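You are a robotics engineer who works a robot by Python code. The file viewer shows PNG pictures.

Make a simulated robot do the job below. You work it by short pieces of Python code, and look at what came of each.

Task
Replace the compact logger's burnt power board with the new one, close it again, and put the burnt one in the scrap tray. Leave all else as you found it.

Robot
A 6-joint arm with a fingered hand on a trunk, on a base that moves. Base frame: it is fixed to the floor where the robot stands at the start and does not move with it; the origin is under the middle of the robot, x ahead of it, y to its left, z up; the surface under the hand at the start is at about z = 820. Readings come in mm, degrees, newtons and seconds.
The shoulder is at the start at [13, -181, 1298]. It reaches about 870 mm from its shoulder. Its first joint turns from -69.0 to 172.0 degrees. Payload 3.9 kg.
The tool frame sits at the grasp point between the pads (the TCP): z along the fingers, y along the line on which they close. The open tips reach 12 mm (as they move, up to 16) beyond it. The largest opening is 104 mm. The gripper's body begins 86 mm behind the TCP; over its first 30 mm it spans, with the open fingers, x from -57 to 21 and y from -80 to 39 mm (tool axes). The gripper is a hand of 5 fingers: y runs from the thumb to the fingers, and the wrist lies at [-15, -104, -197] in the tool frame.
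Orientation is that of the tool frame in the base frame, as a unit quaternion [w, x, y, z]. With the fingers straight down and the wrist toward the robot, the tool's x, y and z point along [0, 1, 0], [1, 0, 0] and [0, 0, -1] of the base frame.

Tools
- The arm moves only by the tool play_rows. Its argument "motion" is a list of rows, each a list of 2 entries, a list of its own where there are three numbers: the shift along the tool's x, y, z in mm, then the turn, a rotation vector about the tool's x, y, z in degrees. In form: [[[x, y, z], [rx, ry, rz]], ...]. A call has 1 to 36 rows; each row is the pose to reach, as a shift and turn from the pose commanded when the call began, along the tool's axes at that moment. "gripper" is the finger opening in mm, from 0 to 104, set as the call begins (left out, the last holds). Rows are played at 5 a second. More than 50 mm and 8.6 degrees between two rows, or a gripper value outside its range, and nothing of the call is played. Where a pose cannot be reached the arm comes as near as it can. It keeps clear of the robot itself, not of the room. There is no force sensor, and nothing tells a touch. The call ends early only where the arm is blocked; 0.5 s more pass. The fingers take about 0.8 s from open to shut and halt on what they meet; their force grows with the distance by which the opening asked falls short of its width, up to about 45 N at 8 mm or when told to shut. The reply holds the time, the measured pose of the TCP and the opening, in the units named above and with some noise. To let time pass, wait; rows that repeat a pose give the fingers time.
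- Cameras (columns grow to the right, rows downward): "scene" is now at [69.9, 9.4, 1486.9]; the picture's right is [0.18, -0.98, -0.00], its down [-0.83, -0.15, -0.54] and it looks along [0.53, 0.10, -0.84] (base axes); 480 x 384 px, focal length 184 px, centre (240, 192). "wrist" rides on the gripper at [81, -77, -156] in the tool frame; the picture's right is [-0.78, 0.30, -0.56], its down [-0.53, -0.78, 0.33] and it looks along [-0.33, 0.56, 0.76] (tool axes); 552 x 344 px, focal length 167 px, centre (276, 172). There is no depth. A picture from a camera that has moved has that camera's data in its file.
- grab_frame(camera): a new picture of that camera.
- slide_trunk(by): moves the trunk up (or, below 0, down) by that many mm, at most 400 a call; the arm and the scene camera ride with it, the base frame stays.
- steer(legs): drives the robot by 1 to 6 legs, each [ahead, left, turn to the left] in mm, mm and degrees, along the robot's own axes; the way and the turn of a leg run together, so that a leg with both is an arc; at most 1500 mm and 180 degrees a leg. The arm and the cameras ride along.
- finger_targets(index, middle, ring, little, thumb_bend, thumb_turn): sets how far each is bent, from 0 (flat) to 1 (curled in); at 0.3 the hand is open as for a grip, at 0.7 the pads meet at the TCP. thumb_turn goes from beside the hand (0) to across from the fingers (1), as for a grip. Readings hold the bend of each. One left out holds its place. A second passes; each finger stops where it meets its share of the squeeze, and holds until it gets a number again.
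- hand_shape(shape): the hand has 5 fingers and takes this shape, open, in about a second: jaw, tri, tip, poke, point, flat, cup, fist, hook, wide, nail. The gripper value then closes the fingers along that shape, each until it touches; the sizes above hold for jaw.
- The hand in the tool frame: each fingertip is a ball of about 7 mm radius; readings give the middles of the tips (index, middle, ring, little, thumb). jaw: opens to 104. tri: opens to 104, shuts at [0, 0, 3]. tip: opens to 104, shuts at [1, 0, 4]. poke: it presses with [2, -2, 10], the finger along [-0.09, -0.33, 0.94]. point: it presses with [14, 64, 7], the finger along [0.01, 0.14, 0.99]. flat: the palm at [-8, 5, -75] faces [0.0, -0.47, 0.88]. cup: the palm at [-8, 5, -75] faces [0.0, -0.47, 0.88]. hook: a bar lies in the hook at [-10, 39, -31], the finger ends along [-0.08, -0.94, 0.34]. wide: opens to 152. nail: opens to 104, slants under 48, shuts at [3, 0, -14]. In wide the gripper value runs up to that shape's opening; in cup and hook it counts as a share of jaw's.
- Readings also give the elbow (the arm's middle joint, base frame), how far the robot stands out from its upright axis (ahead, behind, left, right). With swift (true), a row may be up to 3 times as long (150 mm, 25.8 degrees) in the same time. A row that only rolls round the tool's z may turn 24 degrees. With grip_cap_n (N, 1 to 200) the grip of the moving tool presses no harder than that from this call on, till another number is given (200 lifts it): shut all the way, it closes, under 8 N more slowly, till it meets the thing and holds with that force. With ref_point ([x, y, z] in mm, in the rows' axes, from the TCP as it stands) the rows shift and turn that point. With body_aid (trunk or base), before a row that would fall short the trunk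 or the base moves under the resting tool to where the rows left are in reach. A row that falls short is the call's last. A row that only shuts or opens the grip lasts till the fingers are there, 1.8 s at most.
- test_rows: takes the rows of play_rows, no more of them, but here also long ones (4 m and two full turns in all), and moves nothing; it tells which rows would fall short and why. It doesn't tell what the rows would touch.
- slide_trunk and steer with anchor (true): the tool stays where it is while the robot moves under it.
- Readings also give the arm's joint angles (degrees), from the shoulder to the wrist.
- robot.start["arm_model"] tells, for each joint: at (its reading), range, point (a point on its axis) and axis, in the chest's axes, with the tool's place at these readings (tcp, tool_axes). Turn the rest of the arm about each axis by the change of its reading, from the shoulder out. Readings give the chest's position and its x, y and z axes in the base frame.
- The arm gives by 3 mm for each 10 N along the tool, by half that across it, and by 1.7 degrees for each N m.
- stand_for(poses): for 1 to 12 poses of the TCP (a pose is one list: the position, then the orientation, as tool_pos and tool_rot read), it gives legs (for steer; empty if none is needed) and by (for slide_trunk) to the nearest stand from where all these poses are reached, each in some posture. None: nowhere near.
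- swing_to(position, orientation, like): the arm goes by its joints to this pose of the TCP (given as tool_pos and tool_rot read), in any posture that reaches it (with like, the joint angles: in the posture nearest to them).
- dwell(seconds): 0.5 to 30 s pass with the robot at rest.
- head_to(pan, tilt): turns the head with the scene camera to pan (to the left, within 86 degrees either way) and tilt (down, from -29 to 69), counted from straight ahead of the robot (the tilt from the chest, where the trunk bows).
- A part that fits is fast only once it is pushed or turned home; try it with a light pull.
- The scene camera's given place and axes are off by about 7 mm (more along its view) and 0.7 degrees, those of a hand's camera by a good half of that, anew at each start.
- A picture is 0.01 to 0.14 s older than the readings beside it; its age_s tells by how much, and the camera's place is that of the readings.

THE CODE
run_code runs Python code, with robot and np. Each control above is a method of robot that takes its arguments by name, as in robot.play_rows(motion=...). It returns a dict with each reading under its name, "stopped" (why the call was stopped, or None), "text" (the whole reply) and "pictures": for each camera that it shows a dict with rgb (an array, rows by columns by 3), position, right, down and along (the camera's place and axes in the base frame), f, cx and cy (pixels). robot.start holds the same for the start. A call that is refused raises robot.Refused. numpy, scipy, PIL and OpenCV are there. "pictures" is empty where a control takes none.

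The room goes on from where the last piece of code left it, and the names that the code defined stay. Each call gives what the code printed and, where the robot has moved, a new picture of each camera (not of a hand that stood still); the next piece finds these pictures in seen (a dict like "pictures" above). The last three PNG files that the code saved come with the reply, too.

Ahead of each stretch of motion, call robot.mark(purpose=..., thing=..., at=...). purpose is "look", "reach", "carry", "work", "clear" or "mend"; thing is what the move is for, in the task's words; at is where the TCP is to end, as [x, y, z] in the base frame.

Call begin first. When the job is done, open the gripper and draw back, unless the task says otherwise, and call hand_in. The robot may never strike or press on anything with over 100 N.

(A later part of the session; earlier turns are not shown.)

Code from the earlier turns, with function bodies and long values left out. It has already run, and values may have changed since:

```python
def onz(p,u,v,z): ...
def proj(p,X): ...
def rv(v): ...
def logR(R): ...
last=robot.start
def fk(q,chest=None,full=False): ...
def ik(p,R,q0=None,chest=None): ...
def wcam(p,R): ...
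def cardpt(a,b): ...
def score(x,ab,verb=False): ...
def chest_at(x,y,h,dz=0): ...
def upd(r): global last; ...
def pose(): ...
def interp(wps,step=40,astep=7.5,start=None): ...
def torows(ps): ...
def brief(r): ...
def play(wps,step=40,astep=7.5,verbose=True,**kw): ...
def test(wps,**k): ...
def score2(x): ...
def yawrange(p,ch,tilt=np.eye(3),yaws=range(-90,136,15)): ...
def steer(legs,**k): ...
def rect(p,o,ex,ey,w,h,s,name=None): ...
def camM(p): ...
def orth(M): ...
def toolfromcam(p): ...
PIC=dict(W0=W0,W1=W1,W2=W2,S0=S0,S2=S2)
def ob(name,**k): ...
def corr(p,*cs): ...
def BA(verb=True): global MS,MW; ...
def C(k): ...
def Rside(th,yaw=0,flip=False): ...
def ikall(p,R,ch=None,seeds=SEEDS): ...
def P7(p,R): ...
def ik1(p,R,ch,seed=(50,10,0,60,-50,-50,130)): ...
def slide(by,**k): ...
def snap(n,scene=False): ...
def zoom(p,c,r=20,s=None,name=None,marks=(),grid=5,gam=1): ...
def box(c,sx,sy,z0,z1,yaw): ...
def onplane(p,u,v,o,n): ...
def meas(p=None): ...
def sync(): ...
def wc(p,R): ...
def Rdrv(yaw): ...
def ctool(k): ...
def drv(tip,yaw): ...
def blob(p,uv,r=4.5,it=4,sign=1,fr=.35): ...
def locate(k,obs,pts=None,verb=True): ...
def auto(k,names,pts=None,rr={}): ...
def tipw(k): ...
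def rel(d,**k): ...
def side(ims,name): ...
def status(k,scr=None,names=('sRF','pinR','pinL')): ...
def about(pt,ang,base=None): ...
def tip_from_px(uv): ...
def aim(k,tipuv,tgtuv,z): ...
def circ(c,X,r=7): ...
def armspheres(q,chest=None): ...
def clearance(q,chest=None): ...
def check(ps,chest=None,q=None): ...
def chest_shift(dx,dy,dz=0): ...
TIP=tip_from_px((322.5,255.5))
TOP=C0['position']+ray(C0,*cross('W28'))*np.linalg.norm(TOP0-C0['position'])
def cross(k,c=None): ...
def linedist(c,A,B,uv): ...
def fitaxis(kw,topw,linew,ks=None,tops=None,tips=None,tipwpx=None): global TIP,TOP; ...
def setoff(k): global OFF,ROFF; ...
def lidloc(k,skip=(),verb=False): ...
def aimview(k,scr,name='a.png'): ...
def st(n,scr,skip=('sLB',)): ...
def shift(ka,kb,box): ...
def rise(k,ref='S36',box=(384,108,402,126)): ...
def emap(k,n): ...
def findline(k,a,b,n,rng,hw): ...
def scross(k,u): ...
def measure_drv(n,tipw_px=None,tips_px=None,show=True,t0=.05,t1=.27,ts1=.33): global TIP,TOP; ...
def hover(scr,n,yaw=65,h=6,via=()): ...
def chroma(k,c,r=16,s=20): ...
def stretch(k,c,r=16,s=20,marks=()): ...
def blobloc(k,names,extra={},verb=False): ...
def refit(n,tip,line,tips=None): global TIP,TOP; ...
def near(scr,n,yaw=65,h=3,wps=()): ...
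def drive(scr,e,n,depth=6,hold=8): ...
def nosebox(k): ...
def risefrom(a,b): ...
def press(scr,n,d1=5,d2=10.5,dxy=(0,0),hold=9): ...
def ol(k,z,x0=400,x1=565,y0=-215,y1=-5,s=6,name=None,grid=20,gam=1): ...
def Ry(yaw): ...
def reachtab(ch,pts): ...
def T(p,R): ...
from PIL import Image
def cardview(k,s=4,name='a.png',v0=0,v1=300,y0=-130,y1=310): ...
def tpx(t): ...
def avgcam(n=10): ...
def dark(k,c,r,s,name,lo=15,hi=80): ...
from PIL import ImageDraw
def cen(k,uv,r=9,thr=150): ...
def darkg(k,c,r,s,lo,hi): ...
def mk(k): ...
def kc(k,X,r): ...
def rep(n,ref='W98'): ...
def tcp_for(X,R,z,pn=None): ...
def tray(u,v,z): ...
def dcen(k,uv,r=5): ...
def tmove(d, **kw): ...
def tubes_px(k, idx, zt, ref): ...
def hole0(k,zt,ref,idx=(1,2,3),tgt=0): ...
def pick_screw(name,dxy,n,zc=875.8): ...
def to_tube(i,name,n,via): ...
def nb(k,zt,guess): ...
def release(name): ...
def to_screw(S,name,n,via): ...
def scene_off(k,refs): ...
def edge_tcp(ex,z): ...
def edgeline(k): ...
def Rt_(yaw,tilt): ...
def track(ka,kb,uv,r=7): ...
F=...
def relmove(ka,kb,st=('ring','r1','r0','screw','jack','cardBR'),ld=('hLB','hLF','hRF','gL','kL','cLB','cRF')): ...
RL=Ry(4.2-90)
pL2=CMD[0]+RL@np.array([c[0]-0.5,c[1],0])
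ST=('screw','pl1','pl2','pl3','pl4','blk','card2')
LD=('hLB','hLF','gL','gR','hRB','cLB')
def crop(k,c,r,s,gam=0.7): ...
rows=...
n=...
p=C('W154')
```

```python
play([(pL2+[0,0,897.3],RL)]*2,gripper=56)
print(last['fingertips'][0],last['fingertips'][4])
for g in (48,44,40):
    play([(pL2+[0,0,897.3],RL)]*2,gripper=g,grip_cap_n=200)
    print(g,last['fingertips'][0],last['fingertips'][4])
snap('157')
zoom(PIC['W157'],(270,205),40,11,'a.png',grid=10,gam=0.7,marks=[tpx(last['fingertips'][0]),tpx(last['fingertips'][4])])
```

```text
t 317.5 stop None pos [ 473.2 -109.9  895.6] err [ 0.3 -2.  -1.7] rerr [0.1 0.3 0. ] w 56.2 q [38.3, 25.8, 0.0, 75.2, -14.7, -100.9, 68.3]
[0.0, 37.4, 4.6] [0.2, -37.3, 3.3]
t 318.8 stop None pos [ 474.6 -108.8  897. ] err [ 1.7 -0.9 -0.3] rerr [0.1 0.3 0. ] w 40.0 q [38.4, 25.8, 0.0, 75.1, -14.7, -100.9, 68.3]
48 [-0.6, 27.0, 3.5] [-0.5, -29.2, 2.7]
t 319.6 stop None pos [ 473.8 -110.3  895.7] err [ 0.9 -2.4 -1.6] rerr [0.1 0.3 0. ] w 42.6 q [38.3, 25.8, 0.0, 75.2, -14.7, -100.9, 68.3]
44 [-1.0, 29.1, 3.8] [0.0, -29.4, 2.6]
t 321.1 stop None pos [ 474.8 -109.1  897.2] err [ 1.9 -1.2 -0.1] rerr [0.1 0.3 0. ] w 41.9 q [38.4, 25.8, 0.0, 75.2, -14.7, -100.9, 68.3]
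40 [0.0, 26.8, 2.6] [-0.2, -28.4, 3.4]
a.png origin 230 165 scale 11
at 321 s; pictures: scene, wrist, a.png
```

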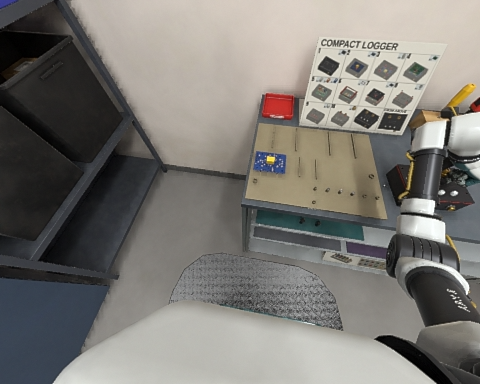

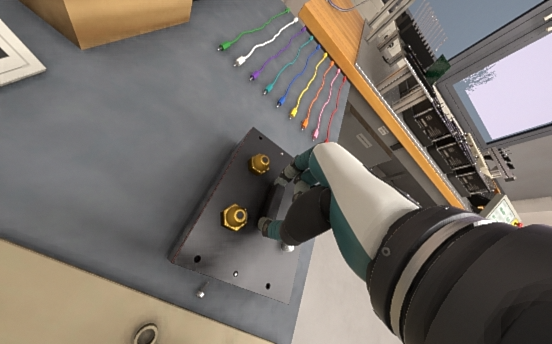

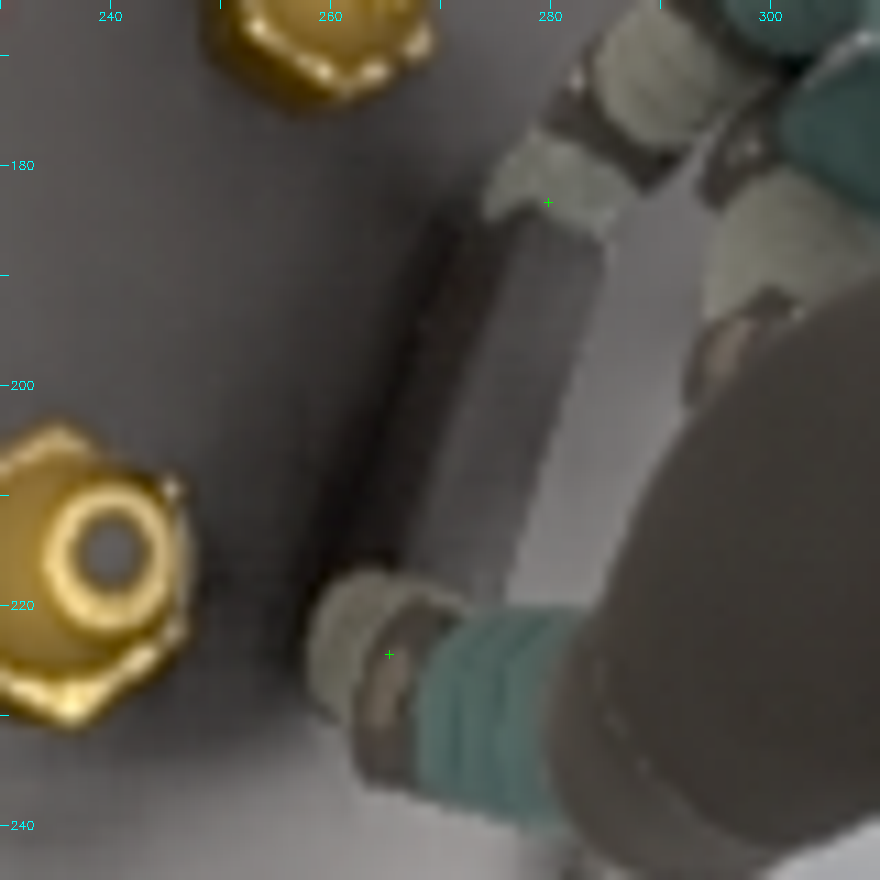

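```python
zoom(PIC['W150'],(232,219),20,22,'a.png',grid=5,gam=0.8)
zoom(PIC['W122'],(165,147),26,17,'b.png',grid=5,gam=0.8)
```

```text
a.png origin 212 199 scale 22
b.png origin 139 121 scale 17
at 321 s; pictures: a.png, b.png
```

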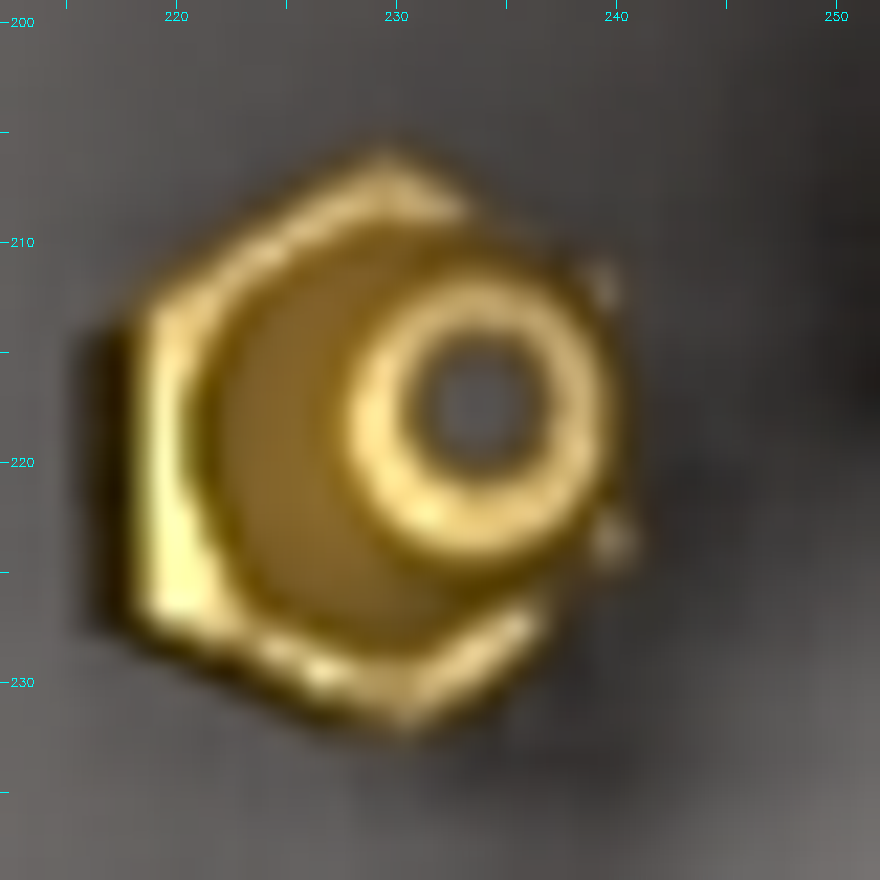

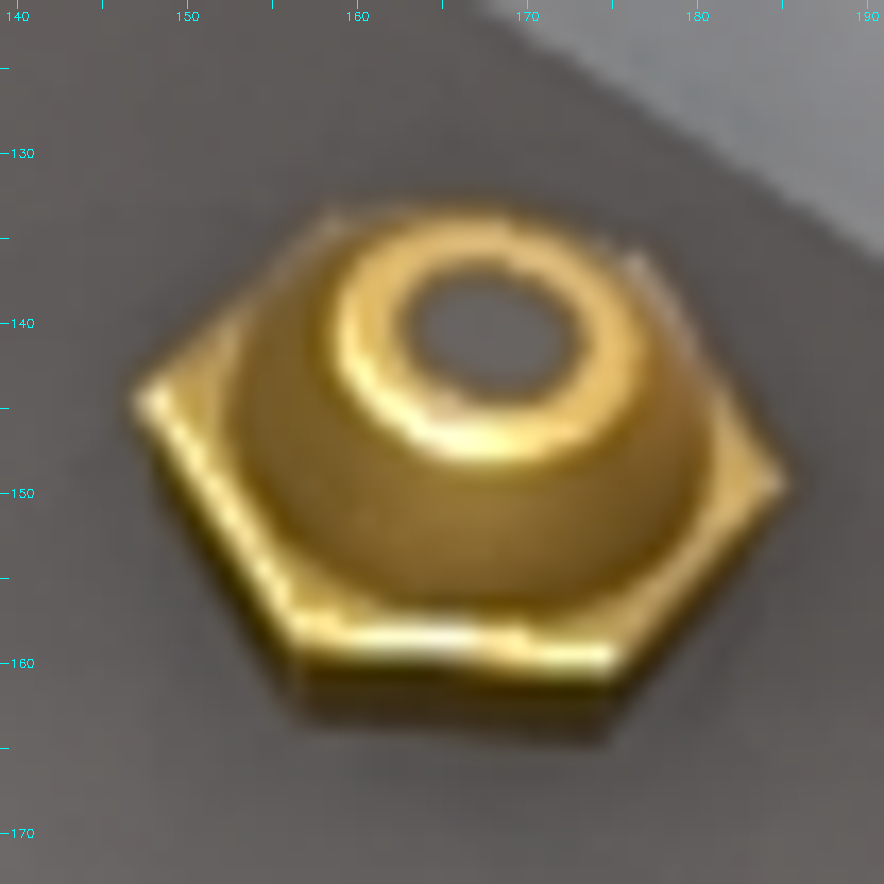

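```python
p=C('W150')
hx=np.array([onz(p,*uv,892.5) for uv in ((229.5,206),(218.5,213),(218.3,227),(230.3,232),(240.5,224),(239.7,211.3))]); c=hx.mean(0); print(c)
print([(round(np.linalg.norm(h-c),1),round(np.degrees(np.arctan2(*(h-c)[[1,0]])))) for h in hx])
print('top',onz(p,233.7,217.7,905),np.linalg.norm(onz(p,227.8,218,905)-onz(p,239.8,217.6,905)))
for z in (891,892.5,894): print(z,onz(p,218.5,213,z),onz(p,215.3,214.2,882))
p=C('W122')
hx=np.array([onz(p,*uv,892.5) for uv in ((147,144.5),(156.3,159),(175.3,160.3),(185.3,149.5),(176.5,136),(158.5,133.3))]); c=hx.mean(0); print(c)
print([(round(np.linalg.norm(h-c),1),round(np.degrees(np.arctan2(*(h-c)[[1,0]])))) for h in hx])
```

```text
[506.96 -72.38 892.5 ]
[(np.float64(13.4), -57), (np.float64(13.4), 4), (np.float64(14.0), 65), (np.float64(13.4), 124), (np.float64(13.4), -175), (np.float64(13.6), -115)]
top [507.11 -71.83 905.  ] 12.477184758196735
891 [520.04 -71.78 891.  ] [520.67 -71.36 882.  ]
892.5 [520.31 -71.38 892.5 ] [520.67 -71.36 882.  ]
894 [520.58 -70.99 894.  ] [520.67 -71.36 882.  ]
[507.52 -70.62 892.5 ]
[(np.float64(13.7), 125), (np.float64(13.9), -174), (np.float64(13.5), -116), (np.float64(14.0), -56), (np.float64(13.9), 6), (np.float64(13.8), 64)]
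at 321 s; pictures: none, as the robot has not moved
```

```python
G1=np.array([507.5,-71.3,0])+[-1.5,1.0,0]
robot.mark(purpose="reach", thing="left cable gland", at=(G1+[0,0,894]).round(1).tolist())
play([(pL2+[0,0,898],RL),(pL2+[0,0,908],RL),(pL2+[4,4,921],RL),(G1+[-4,-4,922],RL),(G1+[0,0,912],RL),(G1+[0,0,900],RL),(G1+[0,0,894.3],RL)],gripper=50)
snap('158'); print(last['fingertips'][0],last['fingertips'][4])
play([(G1+[0,0,894.5],RL)]*3,gripper=0,grip_cap_n=12)
snap('159'); print(last['fingertips'][0],last['fingertips'][4])
zoom(PIC['W158'],(272,203),35,11,'a.png',grid=10,gam=0.7)
zoom(PIC['W159'],(272,203),35,11,'b.png',grid=10,gam=0.7,marks=[tpx(last['fingertips'][0]),tpx(last['fingertips'][4])])
```

```text
t 323.7 stop None pos [506.1 -69.8 894.7] err [0.1 0.5 0.4] rerr [-0.   0.3  0. ] w 49.8 q [43.4, 18.9, 0.0, 69.0, -21.8, -99.6, 69.1]
[-0.6, 31.4, 4.2] [0.0, -33.2, 3.2]
t 324.9 stop None pos [506.  -70.  894.7] err [0.  0.3 0.2] rerr [-0.   0.3  0. ] w 38.0 q [43.5, 18.9, 0.0, 68.9, -21.6, -99.6, 69.1]
[-0.4, 29.9, 4.6] [-0.2, -21.8, 4.0]
a.png origin 237 168 scale 11
b.png origin 237 168 scale 11
at 325 s; pictures: scene, wrist, a.png, b.png
```

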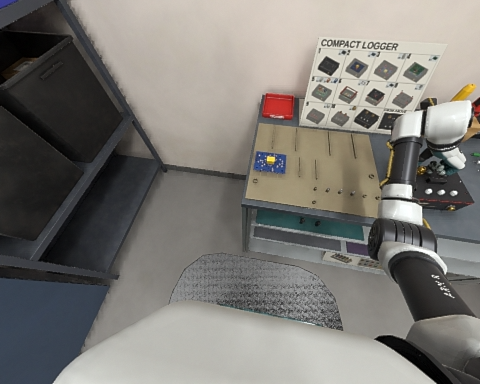

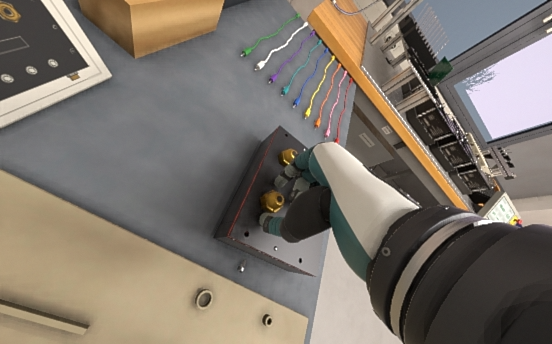

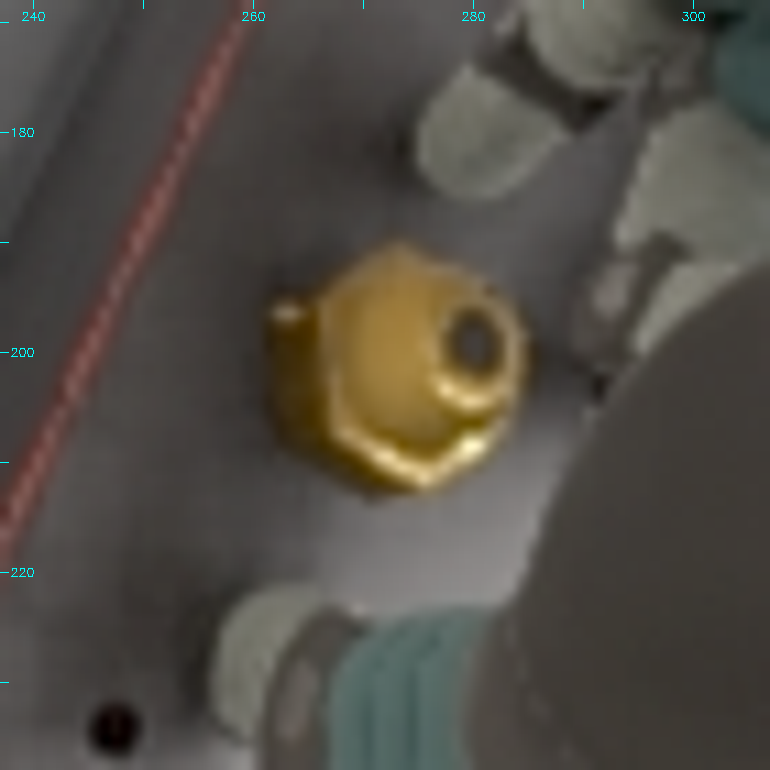

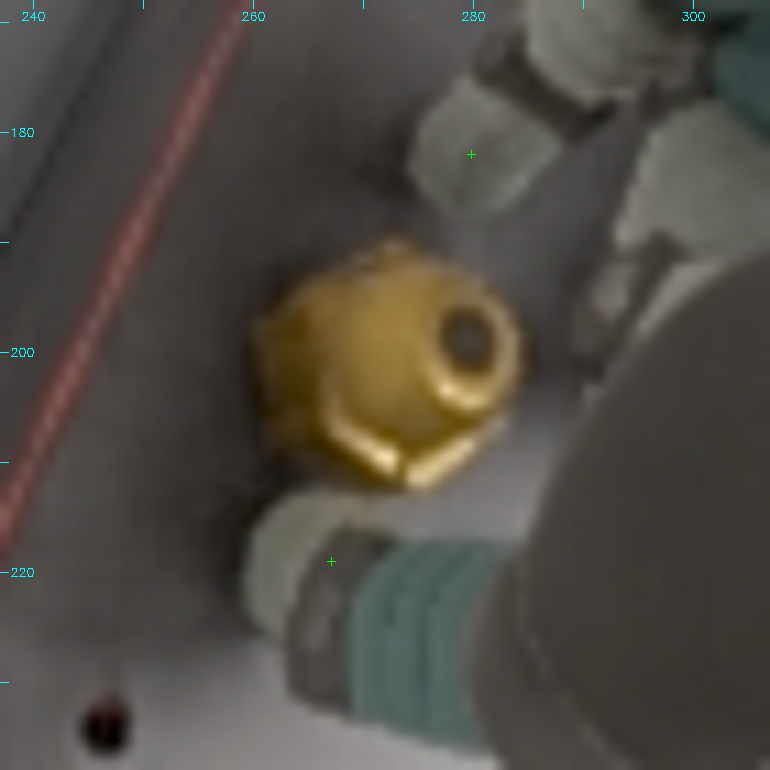

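```python
play([(G1+[0,0,896],RL)]*3)
print(last['fingertips'][0],last['fingertips'][4])
r=robot.dwell(seconds=0.6); upd(r); print(r['fingertips'][0],r['fingertips'][4],r['width'],r['tool_pos'])
snap('160')
zoom(PIC['W160'],(272,203),35,11,'b.png',grid=10,gam=0.7,marks=[tpx(last['fingertips'][0]),tpx(last['fingertips'][4])])
```

```text
t 326.0 stop None pos [506.8 -69.8 894.5] err [ 0.8  0.5 -1.5] rerr [0.3 0.6 0.2] w 26.5 q [43.4, 19.0, 0.0, 69.1, -21.4, -99.8, 68.9]
[1.0, 21.1, 3.3] [-0.9, -13.3, 1.9]
[1.0, 15.0, 2.3] [-3.0, -10.4, 2.3] 21.7 [502.9, -71.5, 894.0]
b.png origin 237 168 scale 11
at 327 s; pictures: scene, wrist, b.png
```

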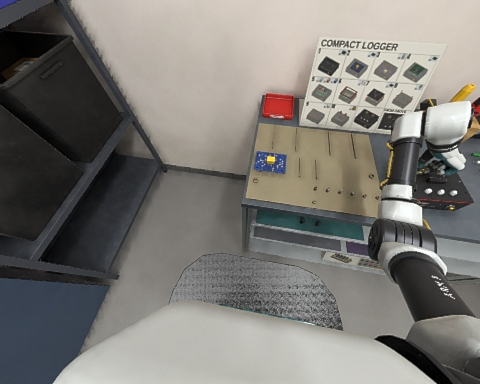

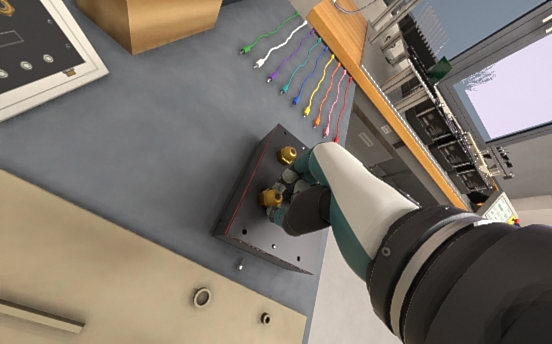

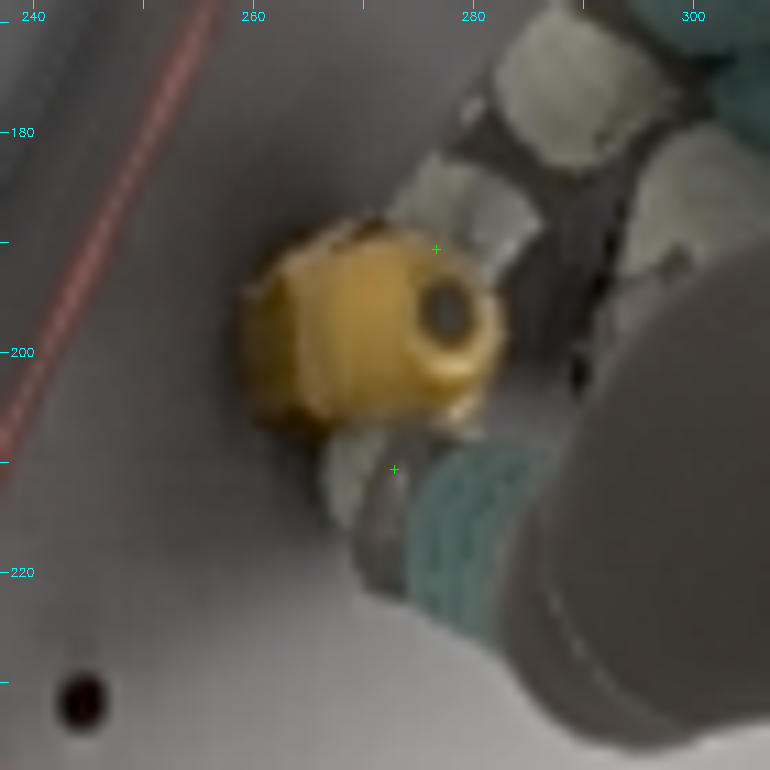

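```python
ks=['W69','W70','W71','W72','W73','W74','W75','W760','W761','W77','W78','W84']
ims=[]
for k in ks:
    I=Image.fromarray(crop(k,(276,203),26,7,0.7)); ImageDraw.Draw(I).text((3,3),k+' z%.0f'%(PIC[k]['position'][2]-156),fill=(255,255,0)); ims.append(np.array(I))
Image.fromarray(np.vstack([np.hstack(ims[i:i+4]) for i in (0,4,8)])).save('a.png')
```

```text
at 327 s; pictures: a.png
```

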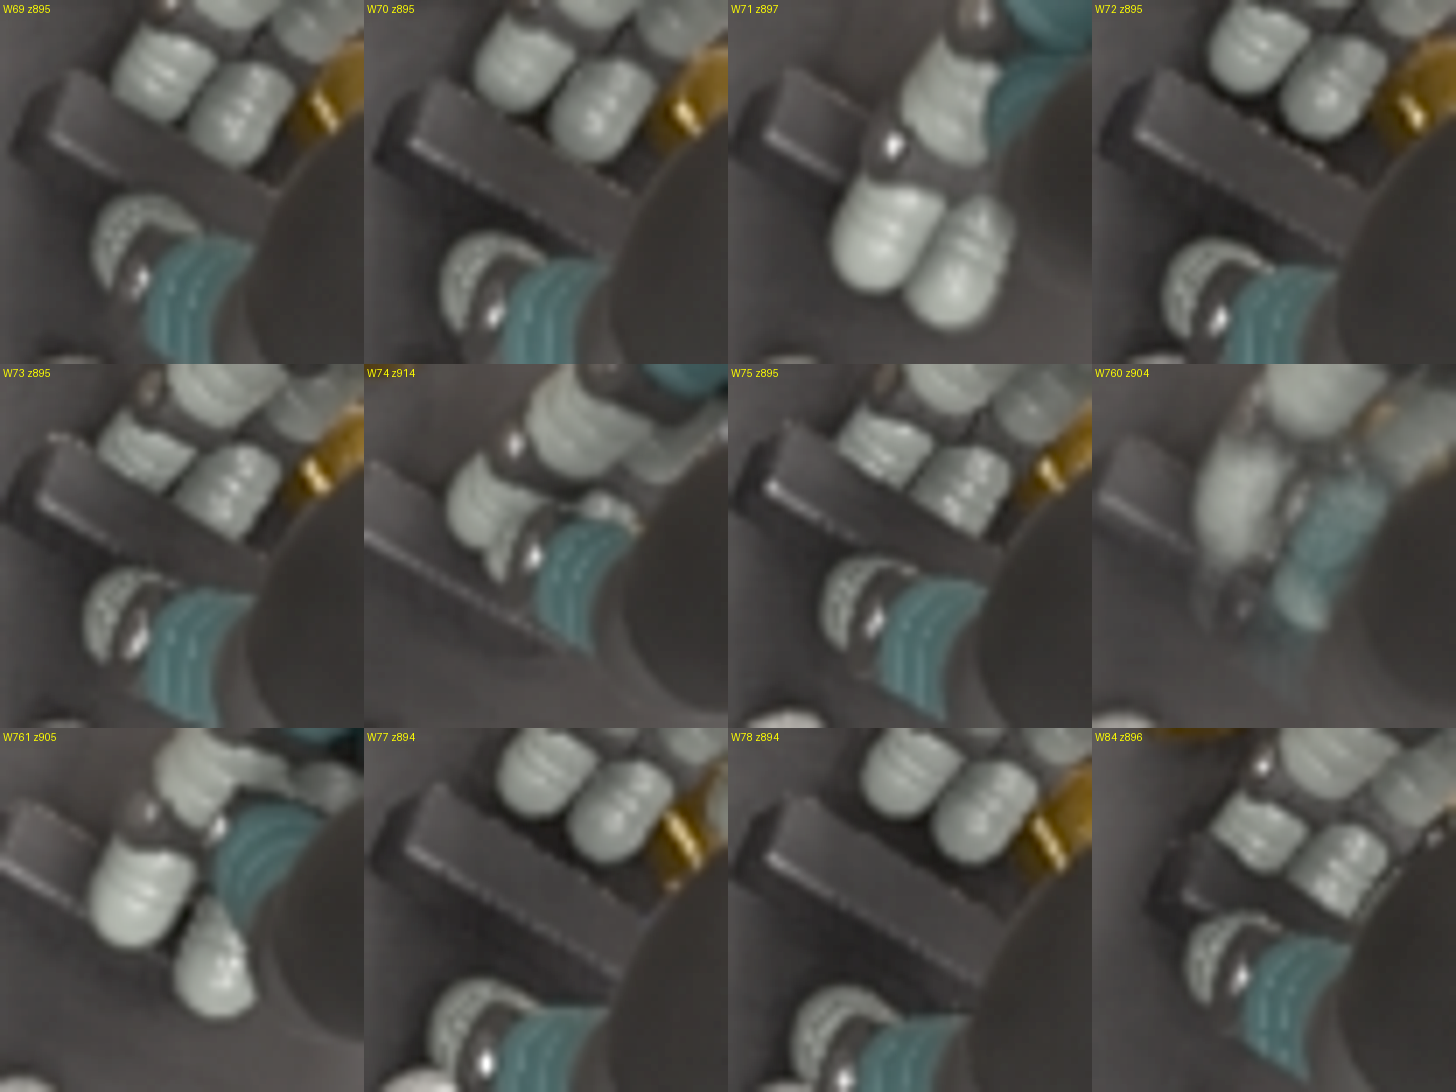

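```python
print('TIP',np.round(TIP,1),'TOP',np.round(TOP,1))
ax=(TOP-TIP)/np.linalg.norm(TOP-TIP); t=(0-TIP[0])/ax[0]; cen0=TIP+t*ax; print('axis at x=0',np.round(cen0,1),np.round(ax,3))
e2=np.array([0,1,0.]); e2-=ax*(e2@ax); e2/=np.linalg.norm(e2); e3=np.cross(ax,e2)
mk=[tpx(TOP+a*e2+b*e3) for a in(-18,18) for b in (-19,19)]+[tpx(cen0+a*e2+b*e3) for a in(-18,18) for b in (-19,19)]
zoom(PIC['W63'],(272,200),48,10,'a.png',grid=10,marks=mk+[tpx([0,y,3]) for y in (-20,-25,-30)],gam=0.8)
print(last['text'])
```

```text
TIP [-155.4  -16.5   61.6] TOP [ 48.9   3.  -18.4]
axis at x=0 [ 0.  -1.6  0.7] [ 0.93  0.09 -0.36]
a.png origin 224 152 scale 10
clock: 326.6
tool_pos: [502.9, -71.5, 894.0]
tool_rot: [-0.002, 0.999, 0.035, -0.007]
width: 21.7
shape: tip
bend: [0.66, 0.98, 1.0, 1.0, 0.66, 1.0]
fingertips: [[1.0, 15.0, 2.3], [-8.1, -3.0, -53.6], [-25.6, -6.9, -61.9], [-35.7, -7.2, -66.1], [-3.0, -10.4, 2.3]]
joint angles: [43.2, 19.0, 0.0, 69.1, -21.5, -99.9, 69.0]
elbow: [207.5, 125.4, 984.3]
trunk travel left (down, up): [-310.0, 147.0]
robot x, y, heading: [-40.0, 411.1, 0.1]
stands out: [583.0, 286.0, 284.0, 531.0]
chest position: [-55.4, 411.8, 1204.9]
chest axes: [[0.9983, 0.0043, -0.0587], [-0.0042, 1.0, 0.0019], [0.0587, -0.0016, 0.9983]]
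head pan, tilt: [10.1, 56.9]
at 327 s; pictures: a.png
```

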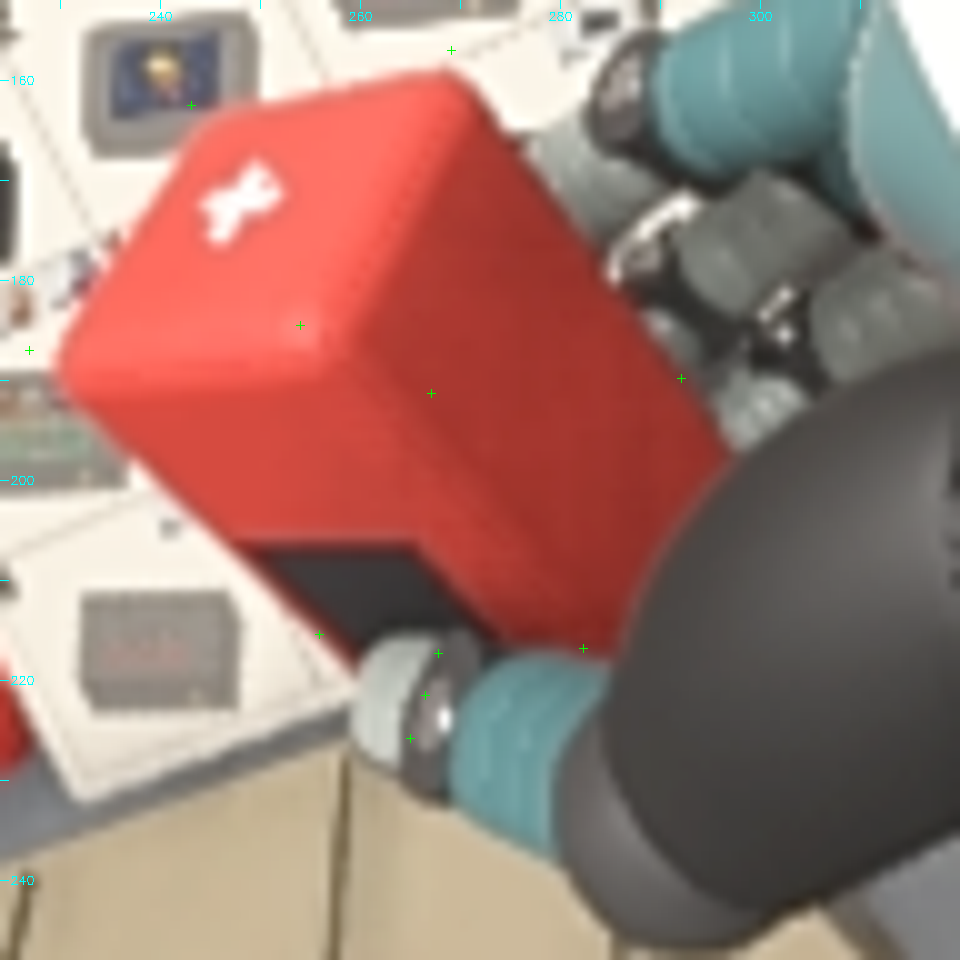

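```python
snap('161',True)
print(last['text'][:1500])
from PIL import Image
Image.fromarray(PIC['W161']['rgb']).resize((1104,688),Image.LANCZOS).save('w.png')
Image.fromarray(PIC['S161']['rgb']).resize((1200,960),Image.LANCZOS).save('s.png')
```

```text
clock: 326.6
tool_pos: [502.9, -71.5, 894.0]
tool_rot: [-0.002, 0.999, 0.035, -0.007]
width: 21.7
shape: tip
bend: [0.66, 0.98, 1.0, 1.0, 0.66, 1.0]
fingertips: [[1.0, 15.0, 2.3], [-8.1, -3.0, -53.6], [-25.6, -6.9, -61.9], [-35.7, -7.2, -66.1], [-3.0, -10.4, 2.3]]
joint angles: [43.2, 19.0, 0.0, 69.1, -21.5, -99.9, 69.0]
elbow: [207.5, 125.4, 984.3]
trunk travel left (down, up): [-310.0, 147.0]
robot x, y, heading: [-40.0, 411.1, 0.1]
stands out: [583.0, 286.0, 284.0, 531.0]
chest position: [-55.4, 411.8, 1204.9]
chest axes: [[0.9983, 0.0043, -0.0587], [-0.0042, 1.0, 0.0019], [0.0587, -0.0016, 0.9983]]
head pan, tilt: [10.1, 56.9]
at 327 s; pictures: w.png, s.png
```

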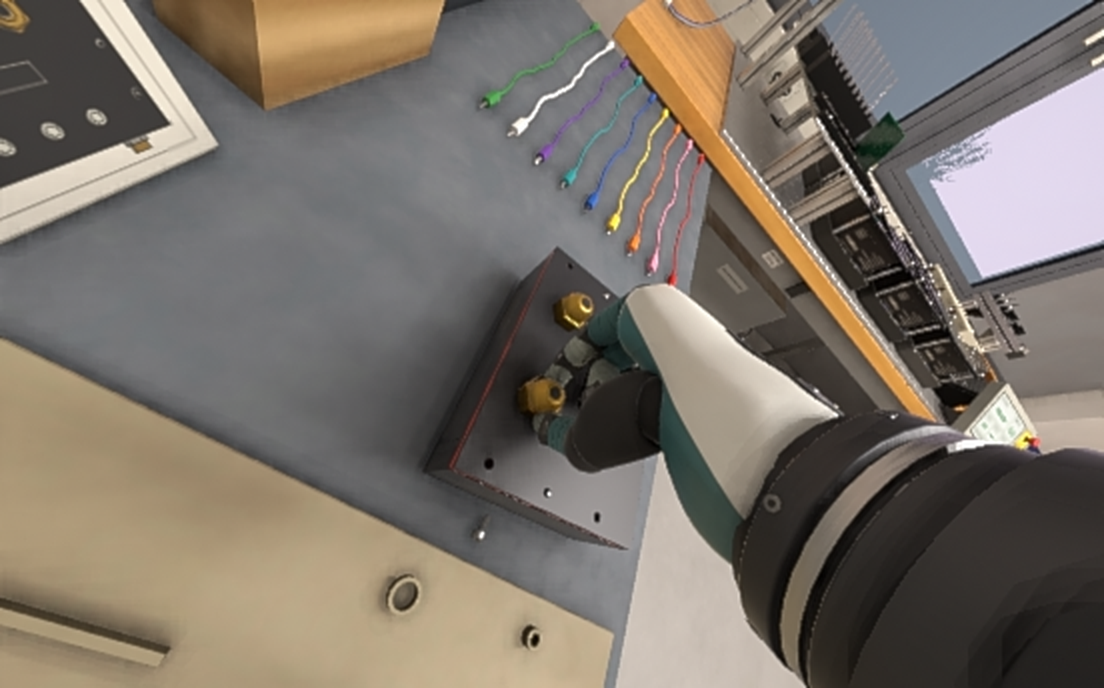

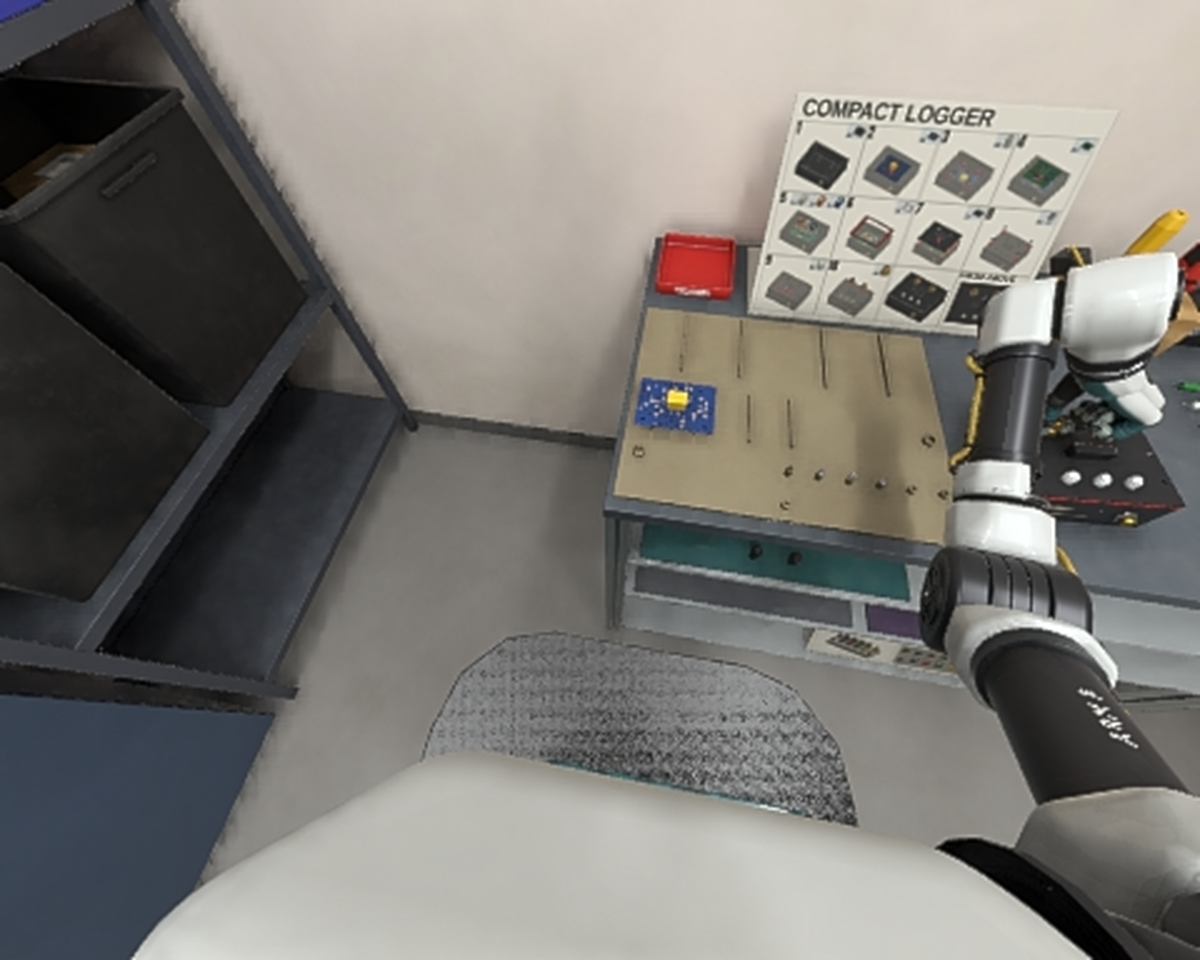

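```python
a=np.radians(31)
def cardP(y,v): return np.array([748+v*np.sin(a),y,821+v*np.cos(a)])
res=[]
for k in PIC:
    if k=='Savg': continue
    try: p=C(k)
    except Exception: continue
    P=cardP(200,45); d=P-p['position']
    if d@p['along']<30: continue
    uv=proj(p,P); H,W=p['rgb'].shape[:2]
    if not(15<uv[0]<W-15 and 15<uv[1]<H-15): continue
    e1=proj(p,cardP(201,45))-uv; e2=proj(p,cardP(200,46))-uv
    res.append((np.sqrt(abs(np.cross(e1,e2))),k,np.round(uv)))
res.sort(key=lambda x:-x[0]); print(res[:15])
cardview(res[0][1],s=4,name='a.png',v0=0,v1=200,y0=-130,y1=310)
cardview(res[3][1],s=4,name='b.png',v0=0,v1=200,y0=-130,y1=310)
```

```text
[(np.float64(0.7078516170349991), 'W1', array([20., 21.])), (np.float64(0.7057037342555273), 'W134', array([137.,  27.])), (np.float64(0.7029570269706739), 'W133', array([138.,  28.])), (np.float64(0.6842282904707453), 'W135', array([139.,  32.])), (np.float64(0.6842282904707453), 'W136', array([139.,  32.])), (np.float64(0.6486444894414417), 'W112', array([220.,  15.])), (np.float64(0.6205547326728769), 'W3', array([84., 62.])), (np.float64(0.6186964563143827), 'W113', array([219.,  22.])), (np.float64(0.6146139782597044), 'W132', array([147.,  50.])), (np.float64(0.6032857699965098), 'W131', array([147.,  54.])), (np.float64(0.5804243815161872), 'W125', array([242.,  19.])), (np.float64(0.5746729234777994), 'W130', array([224.,  17.])), (np.float64(0.5664827046594049), 'W67', array([202., 299.])), (np.float64(0.5249080009187898), 'W110', array([309.,  41.])), (np.float64(0.5195750114783803), 'W109', array([308.,  42.]))]
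at 327 s; pictures: a.png, b.png
```

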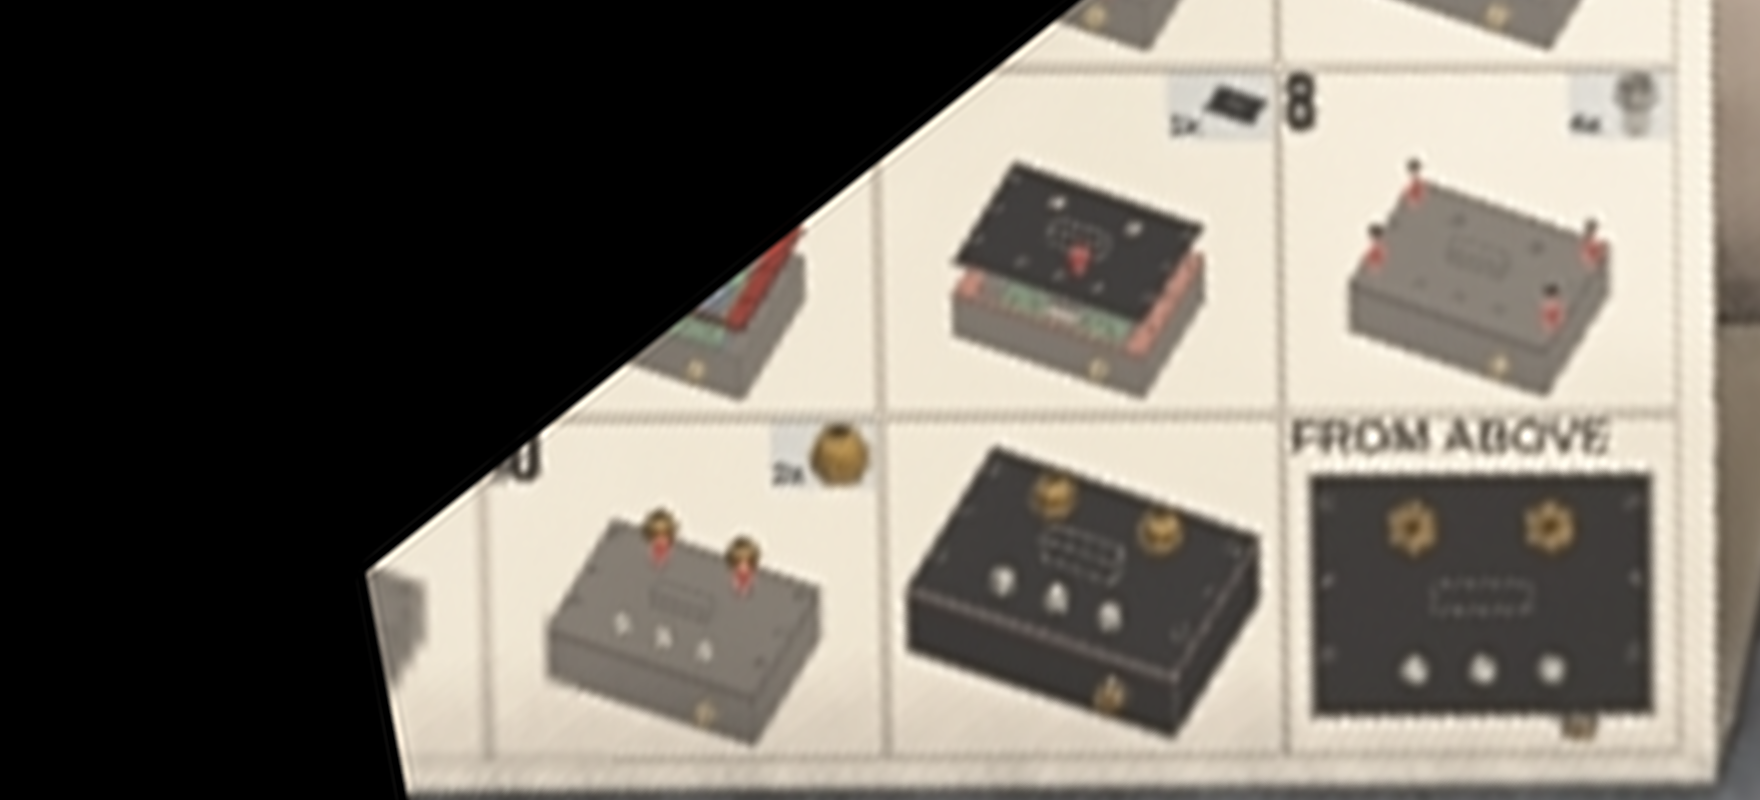

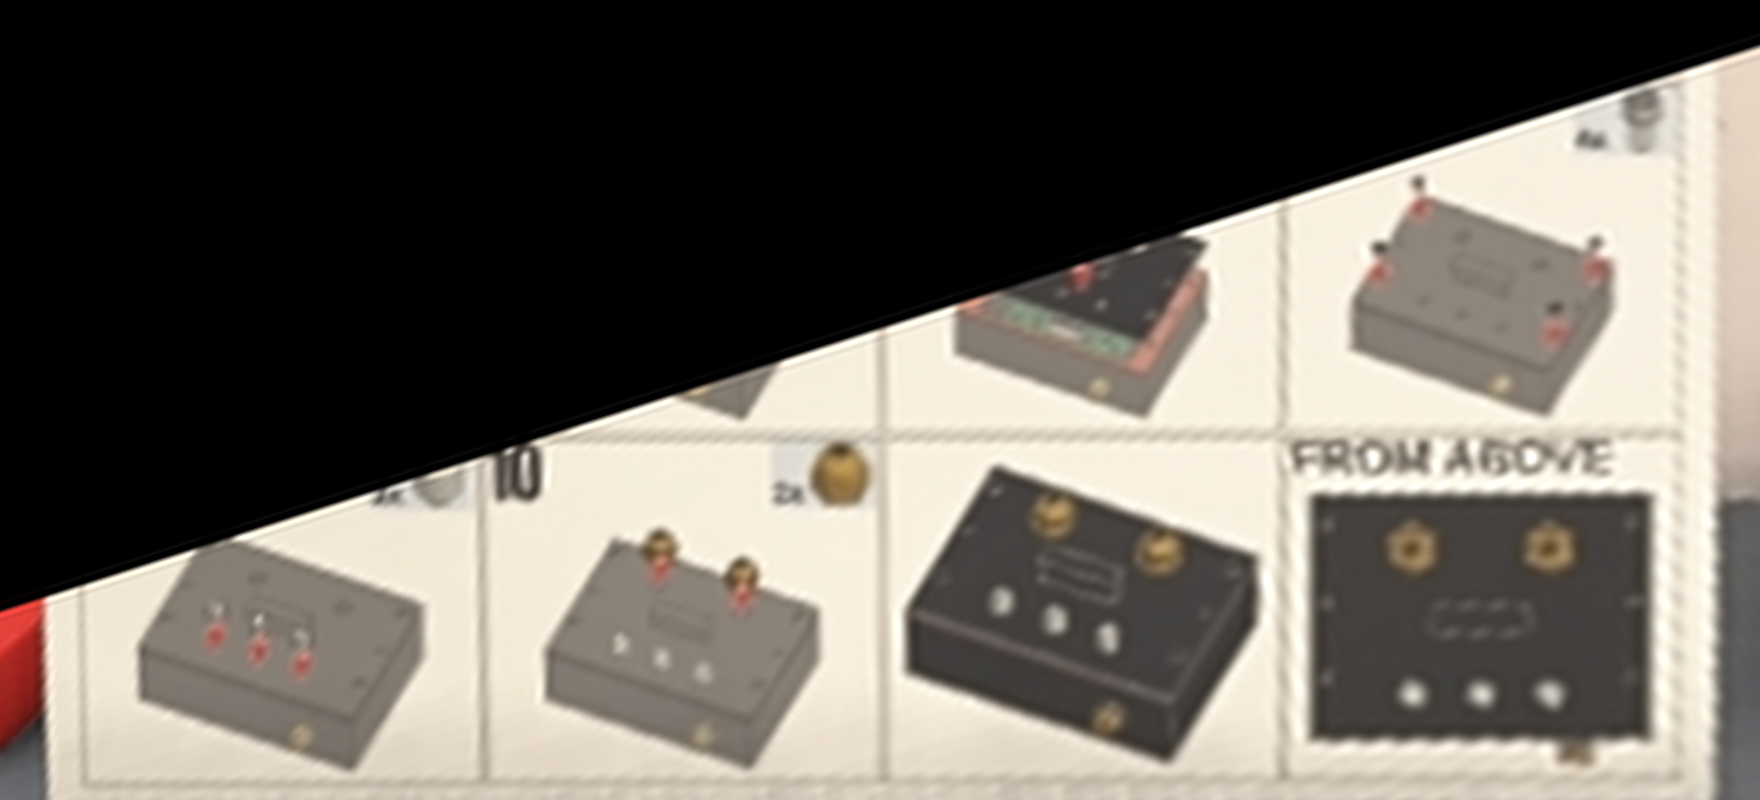

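```python
r=upd(robot.dwell(seconds=0.5)); print(r['text'])
snap('162')
ft=np.array(last['fingertips'])
zoom(PIC['W162'],(282,195),(40,35),name='a.png',marks=[tpx(ft[0]),tpx(ft[4])],gam=0.7)
```

```text
clock: 327.1
tool_pos: [502.5, -71.5, 894.0]
tool_rot: [-0.002, 0.999, 0.035, -0.007]
width: 19.1
shape: tip
bend: [0.66, 1.0, 1.0, 1.0, 0.67, 1.0]
fingertips: [[1.0, 15.0, 2.3], [-8.2, -3.0, -57.8], [-25.2, -5.5, -64.7], [-37.3, -5.4, -70.2], [-5.0, -8.9, 2.8]]
joint angles: [43.2, 19.0, 0.0, 69.1, -21.5, -100.0, 69.0]
elbow: [207.5, 125.4, 984.3]
trunk travel left (down, up): [-310.0, 147.0]
robot x, y, heading: [-39.9, 411.0, 0.1]
stands out: [583.0, 286.0, 284.0, 530.0]
chest position: [-55.5, 411.8, 1204.9]
chest axes: [[0.9983, 0.0044, -0.0586], [-0.0043, 1.0, 0.0019], [0.0586, -0.0016, 0.9983]]
head pan, tilt: [10.1, 56.9]
a.png origin 242 160 scale 14
at 327 s; pictures: scene, wrist, a.png
```

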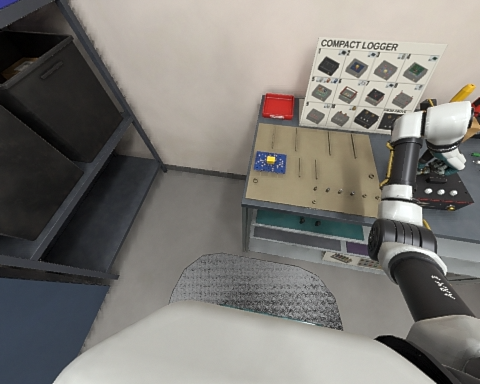

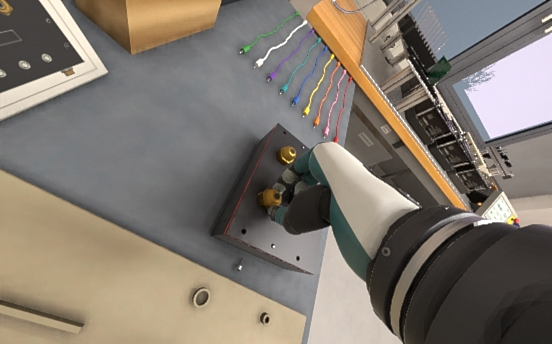

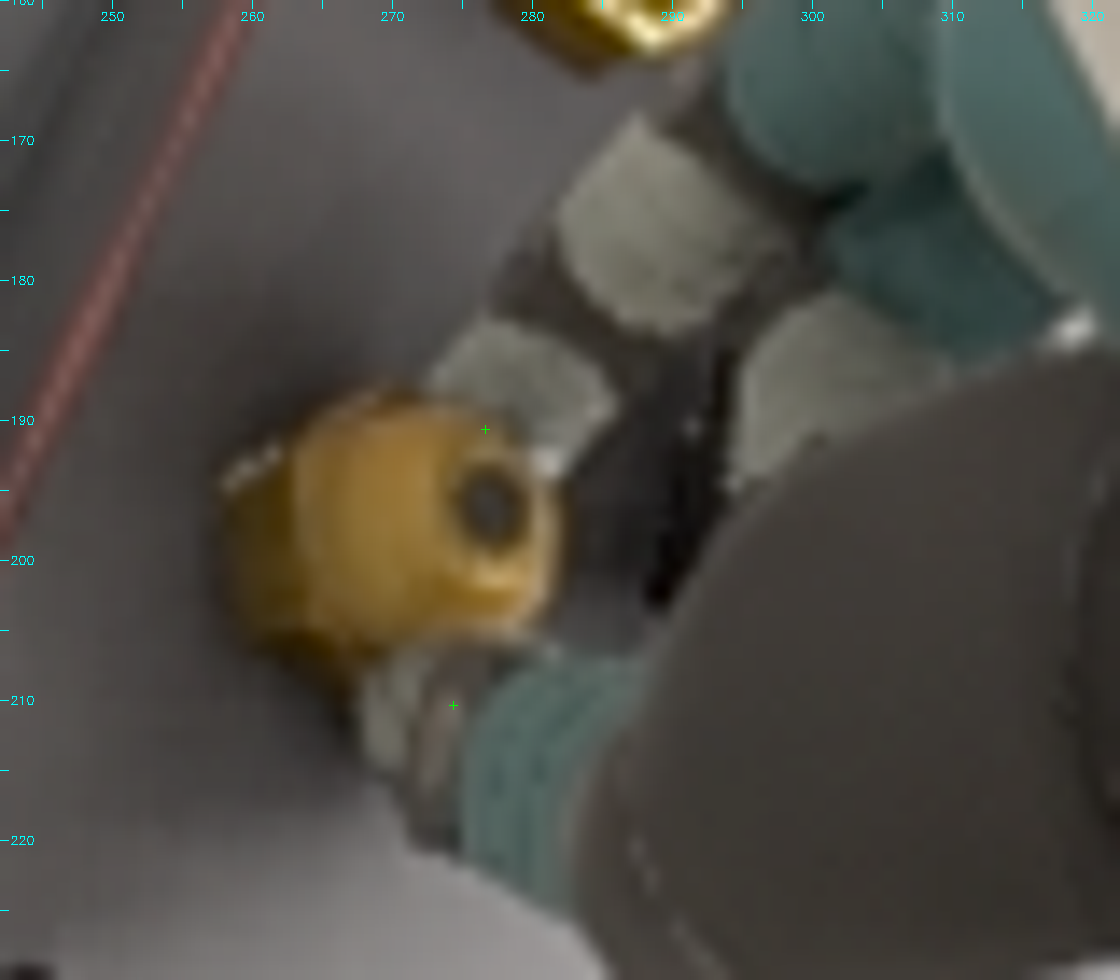

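```python
for i in range(4):
    r=upd(robot.dwell(seconds=0.5)); ft=np.array(r['fingertips'])
    print(r['clock'],r['tool_pos'],r['width'],r['bend'],ft[0],ft[4],np.linalg.norm(ft[0]-ft[4]).round(1))
snap('163')
zoom(PIC['W163'],(282,195),(40,35),name='a.png',marks=[tpx(ft[0]),tpx(ft[4])],gam=0.7)
```

```text
327.7 [502.8, -68.5, 894.0] 15.0 [0.66, 1.0, 1.0, 1.0, 0.68, 1.0] [ 1.2 14.2  1.9] [-5.8 -7.9  2. ] 23.2
328.2 [502.9, -70.5, 894.5] 10.7 [0.66, 1.0, 1.0, 1.0, 0.7, 1.0] [ 1.1 13.1  3. ] [-7.1 -6.5  2. ] 21.3
328.7 [502.8, -69.5, 895.2] 10.2 [0.68, 1.0, 1.0, 1.0, 0.7, 1.0] [ 0.8 12.3  2.3] [-7.2 -3.6  0.6] 17.9
329.2 [501.8, -72.5, 894.0] 9.9 [0.68, 1.0, 1.0, 1.0, 0.7, 1.0] [ 0.8 12.3  2.3] [-8.9 -1.  -1.1] 16.8
a.png origin 242 160 scale 14
at 329 s; pictures: scene, wrist, a.png
```

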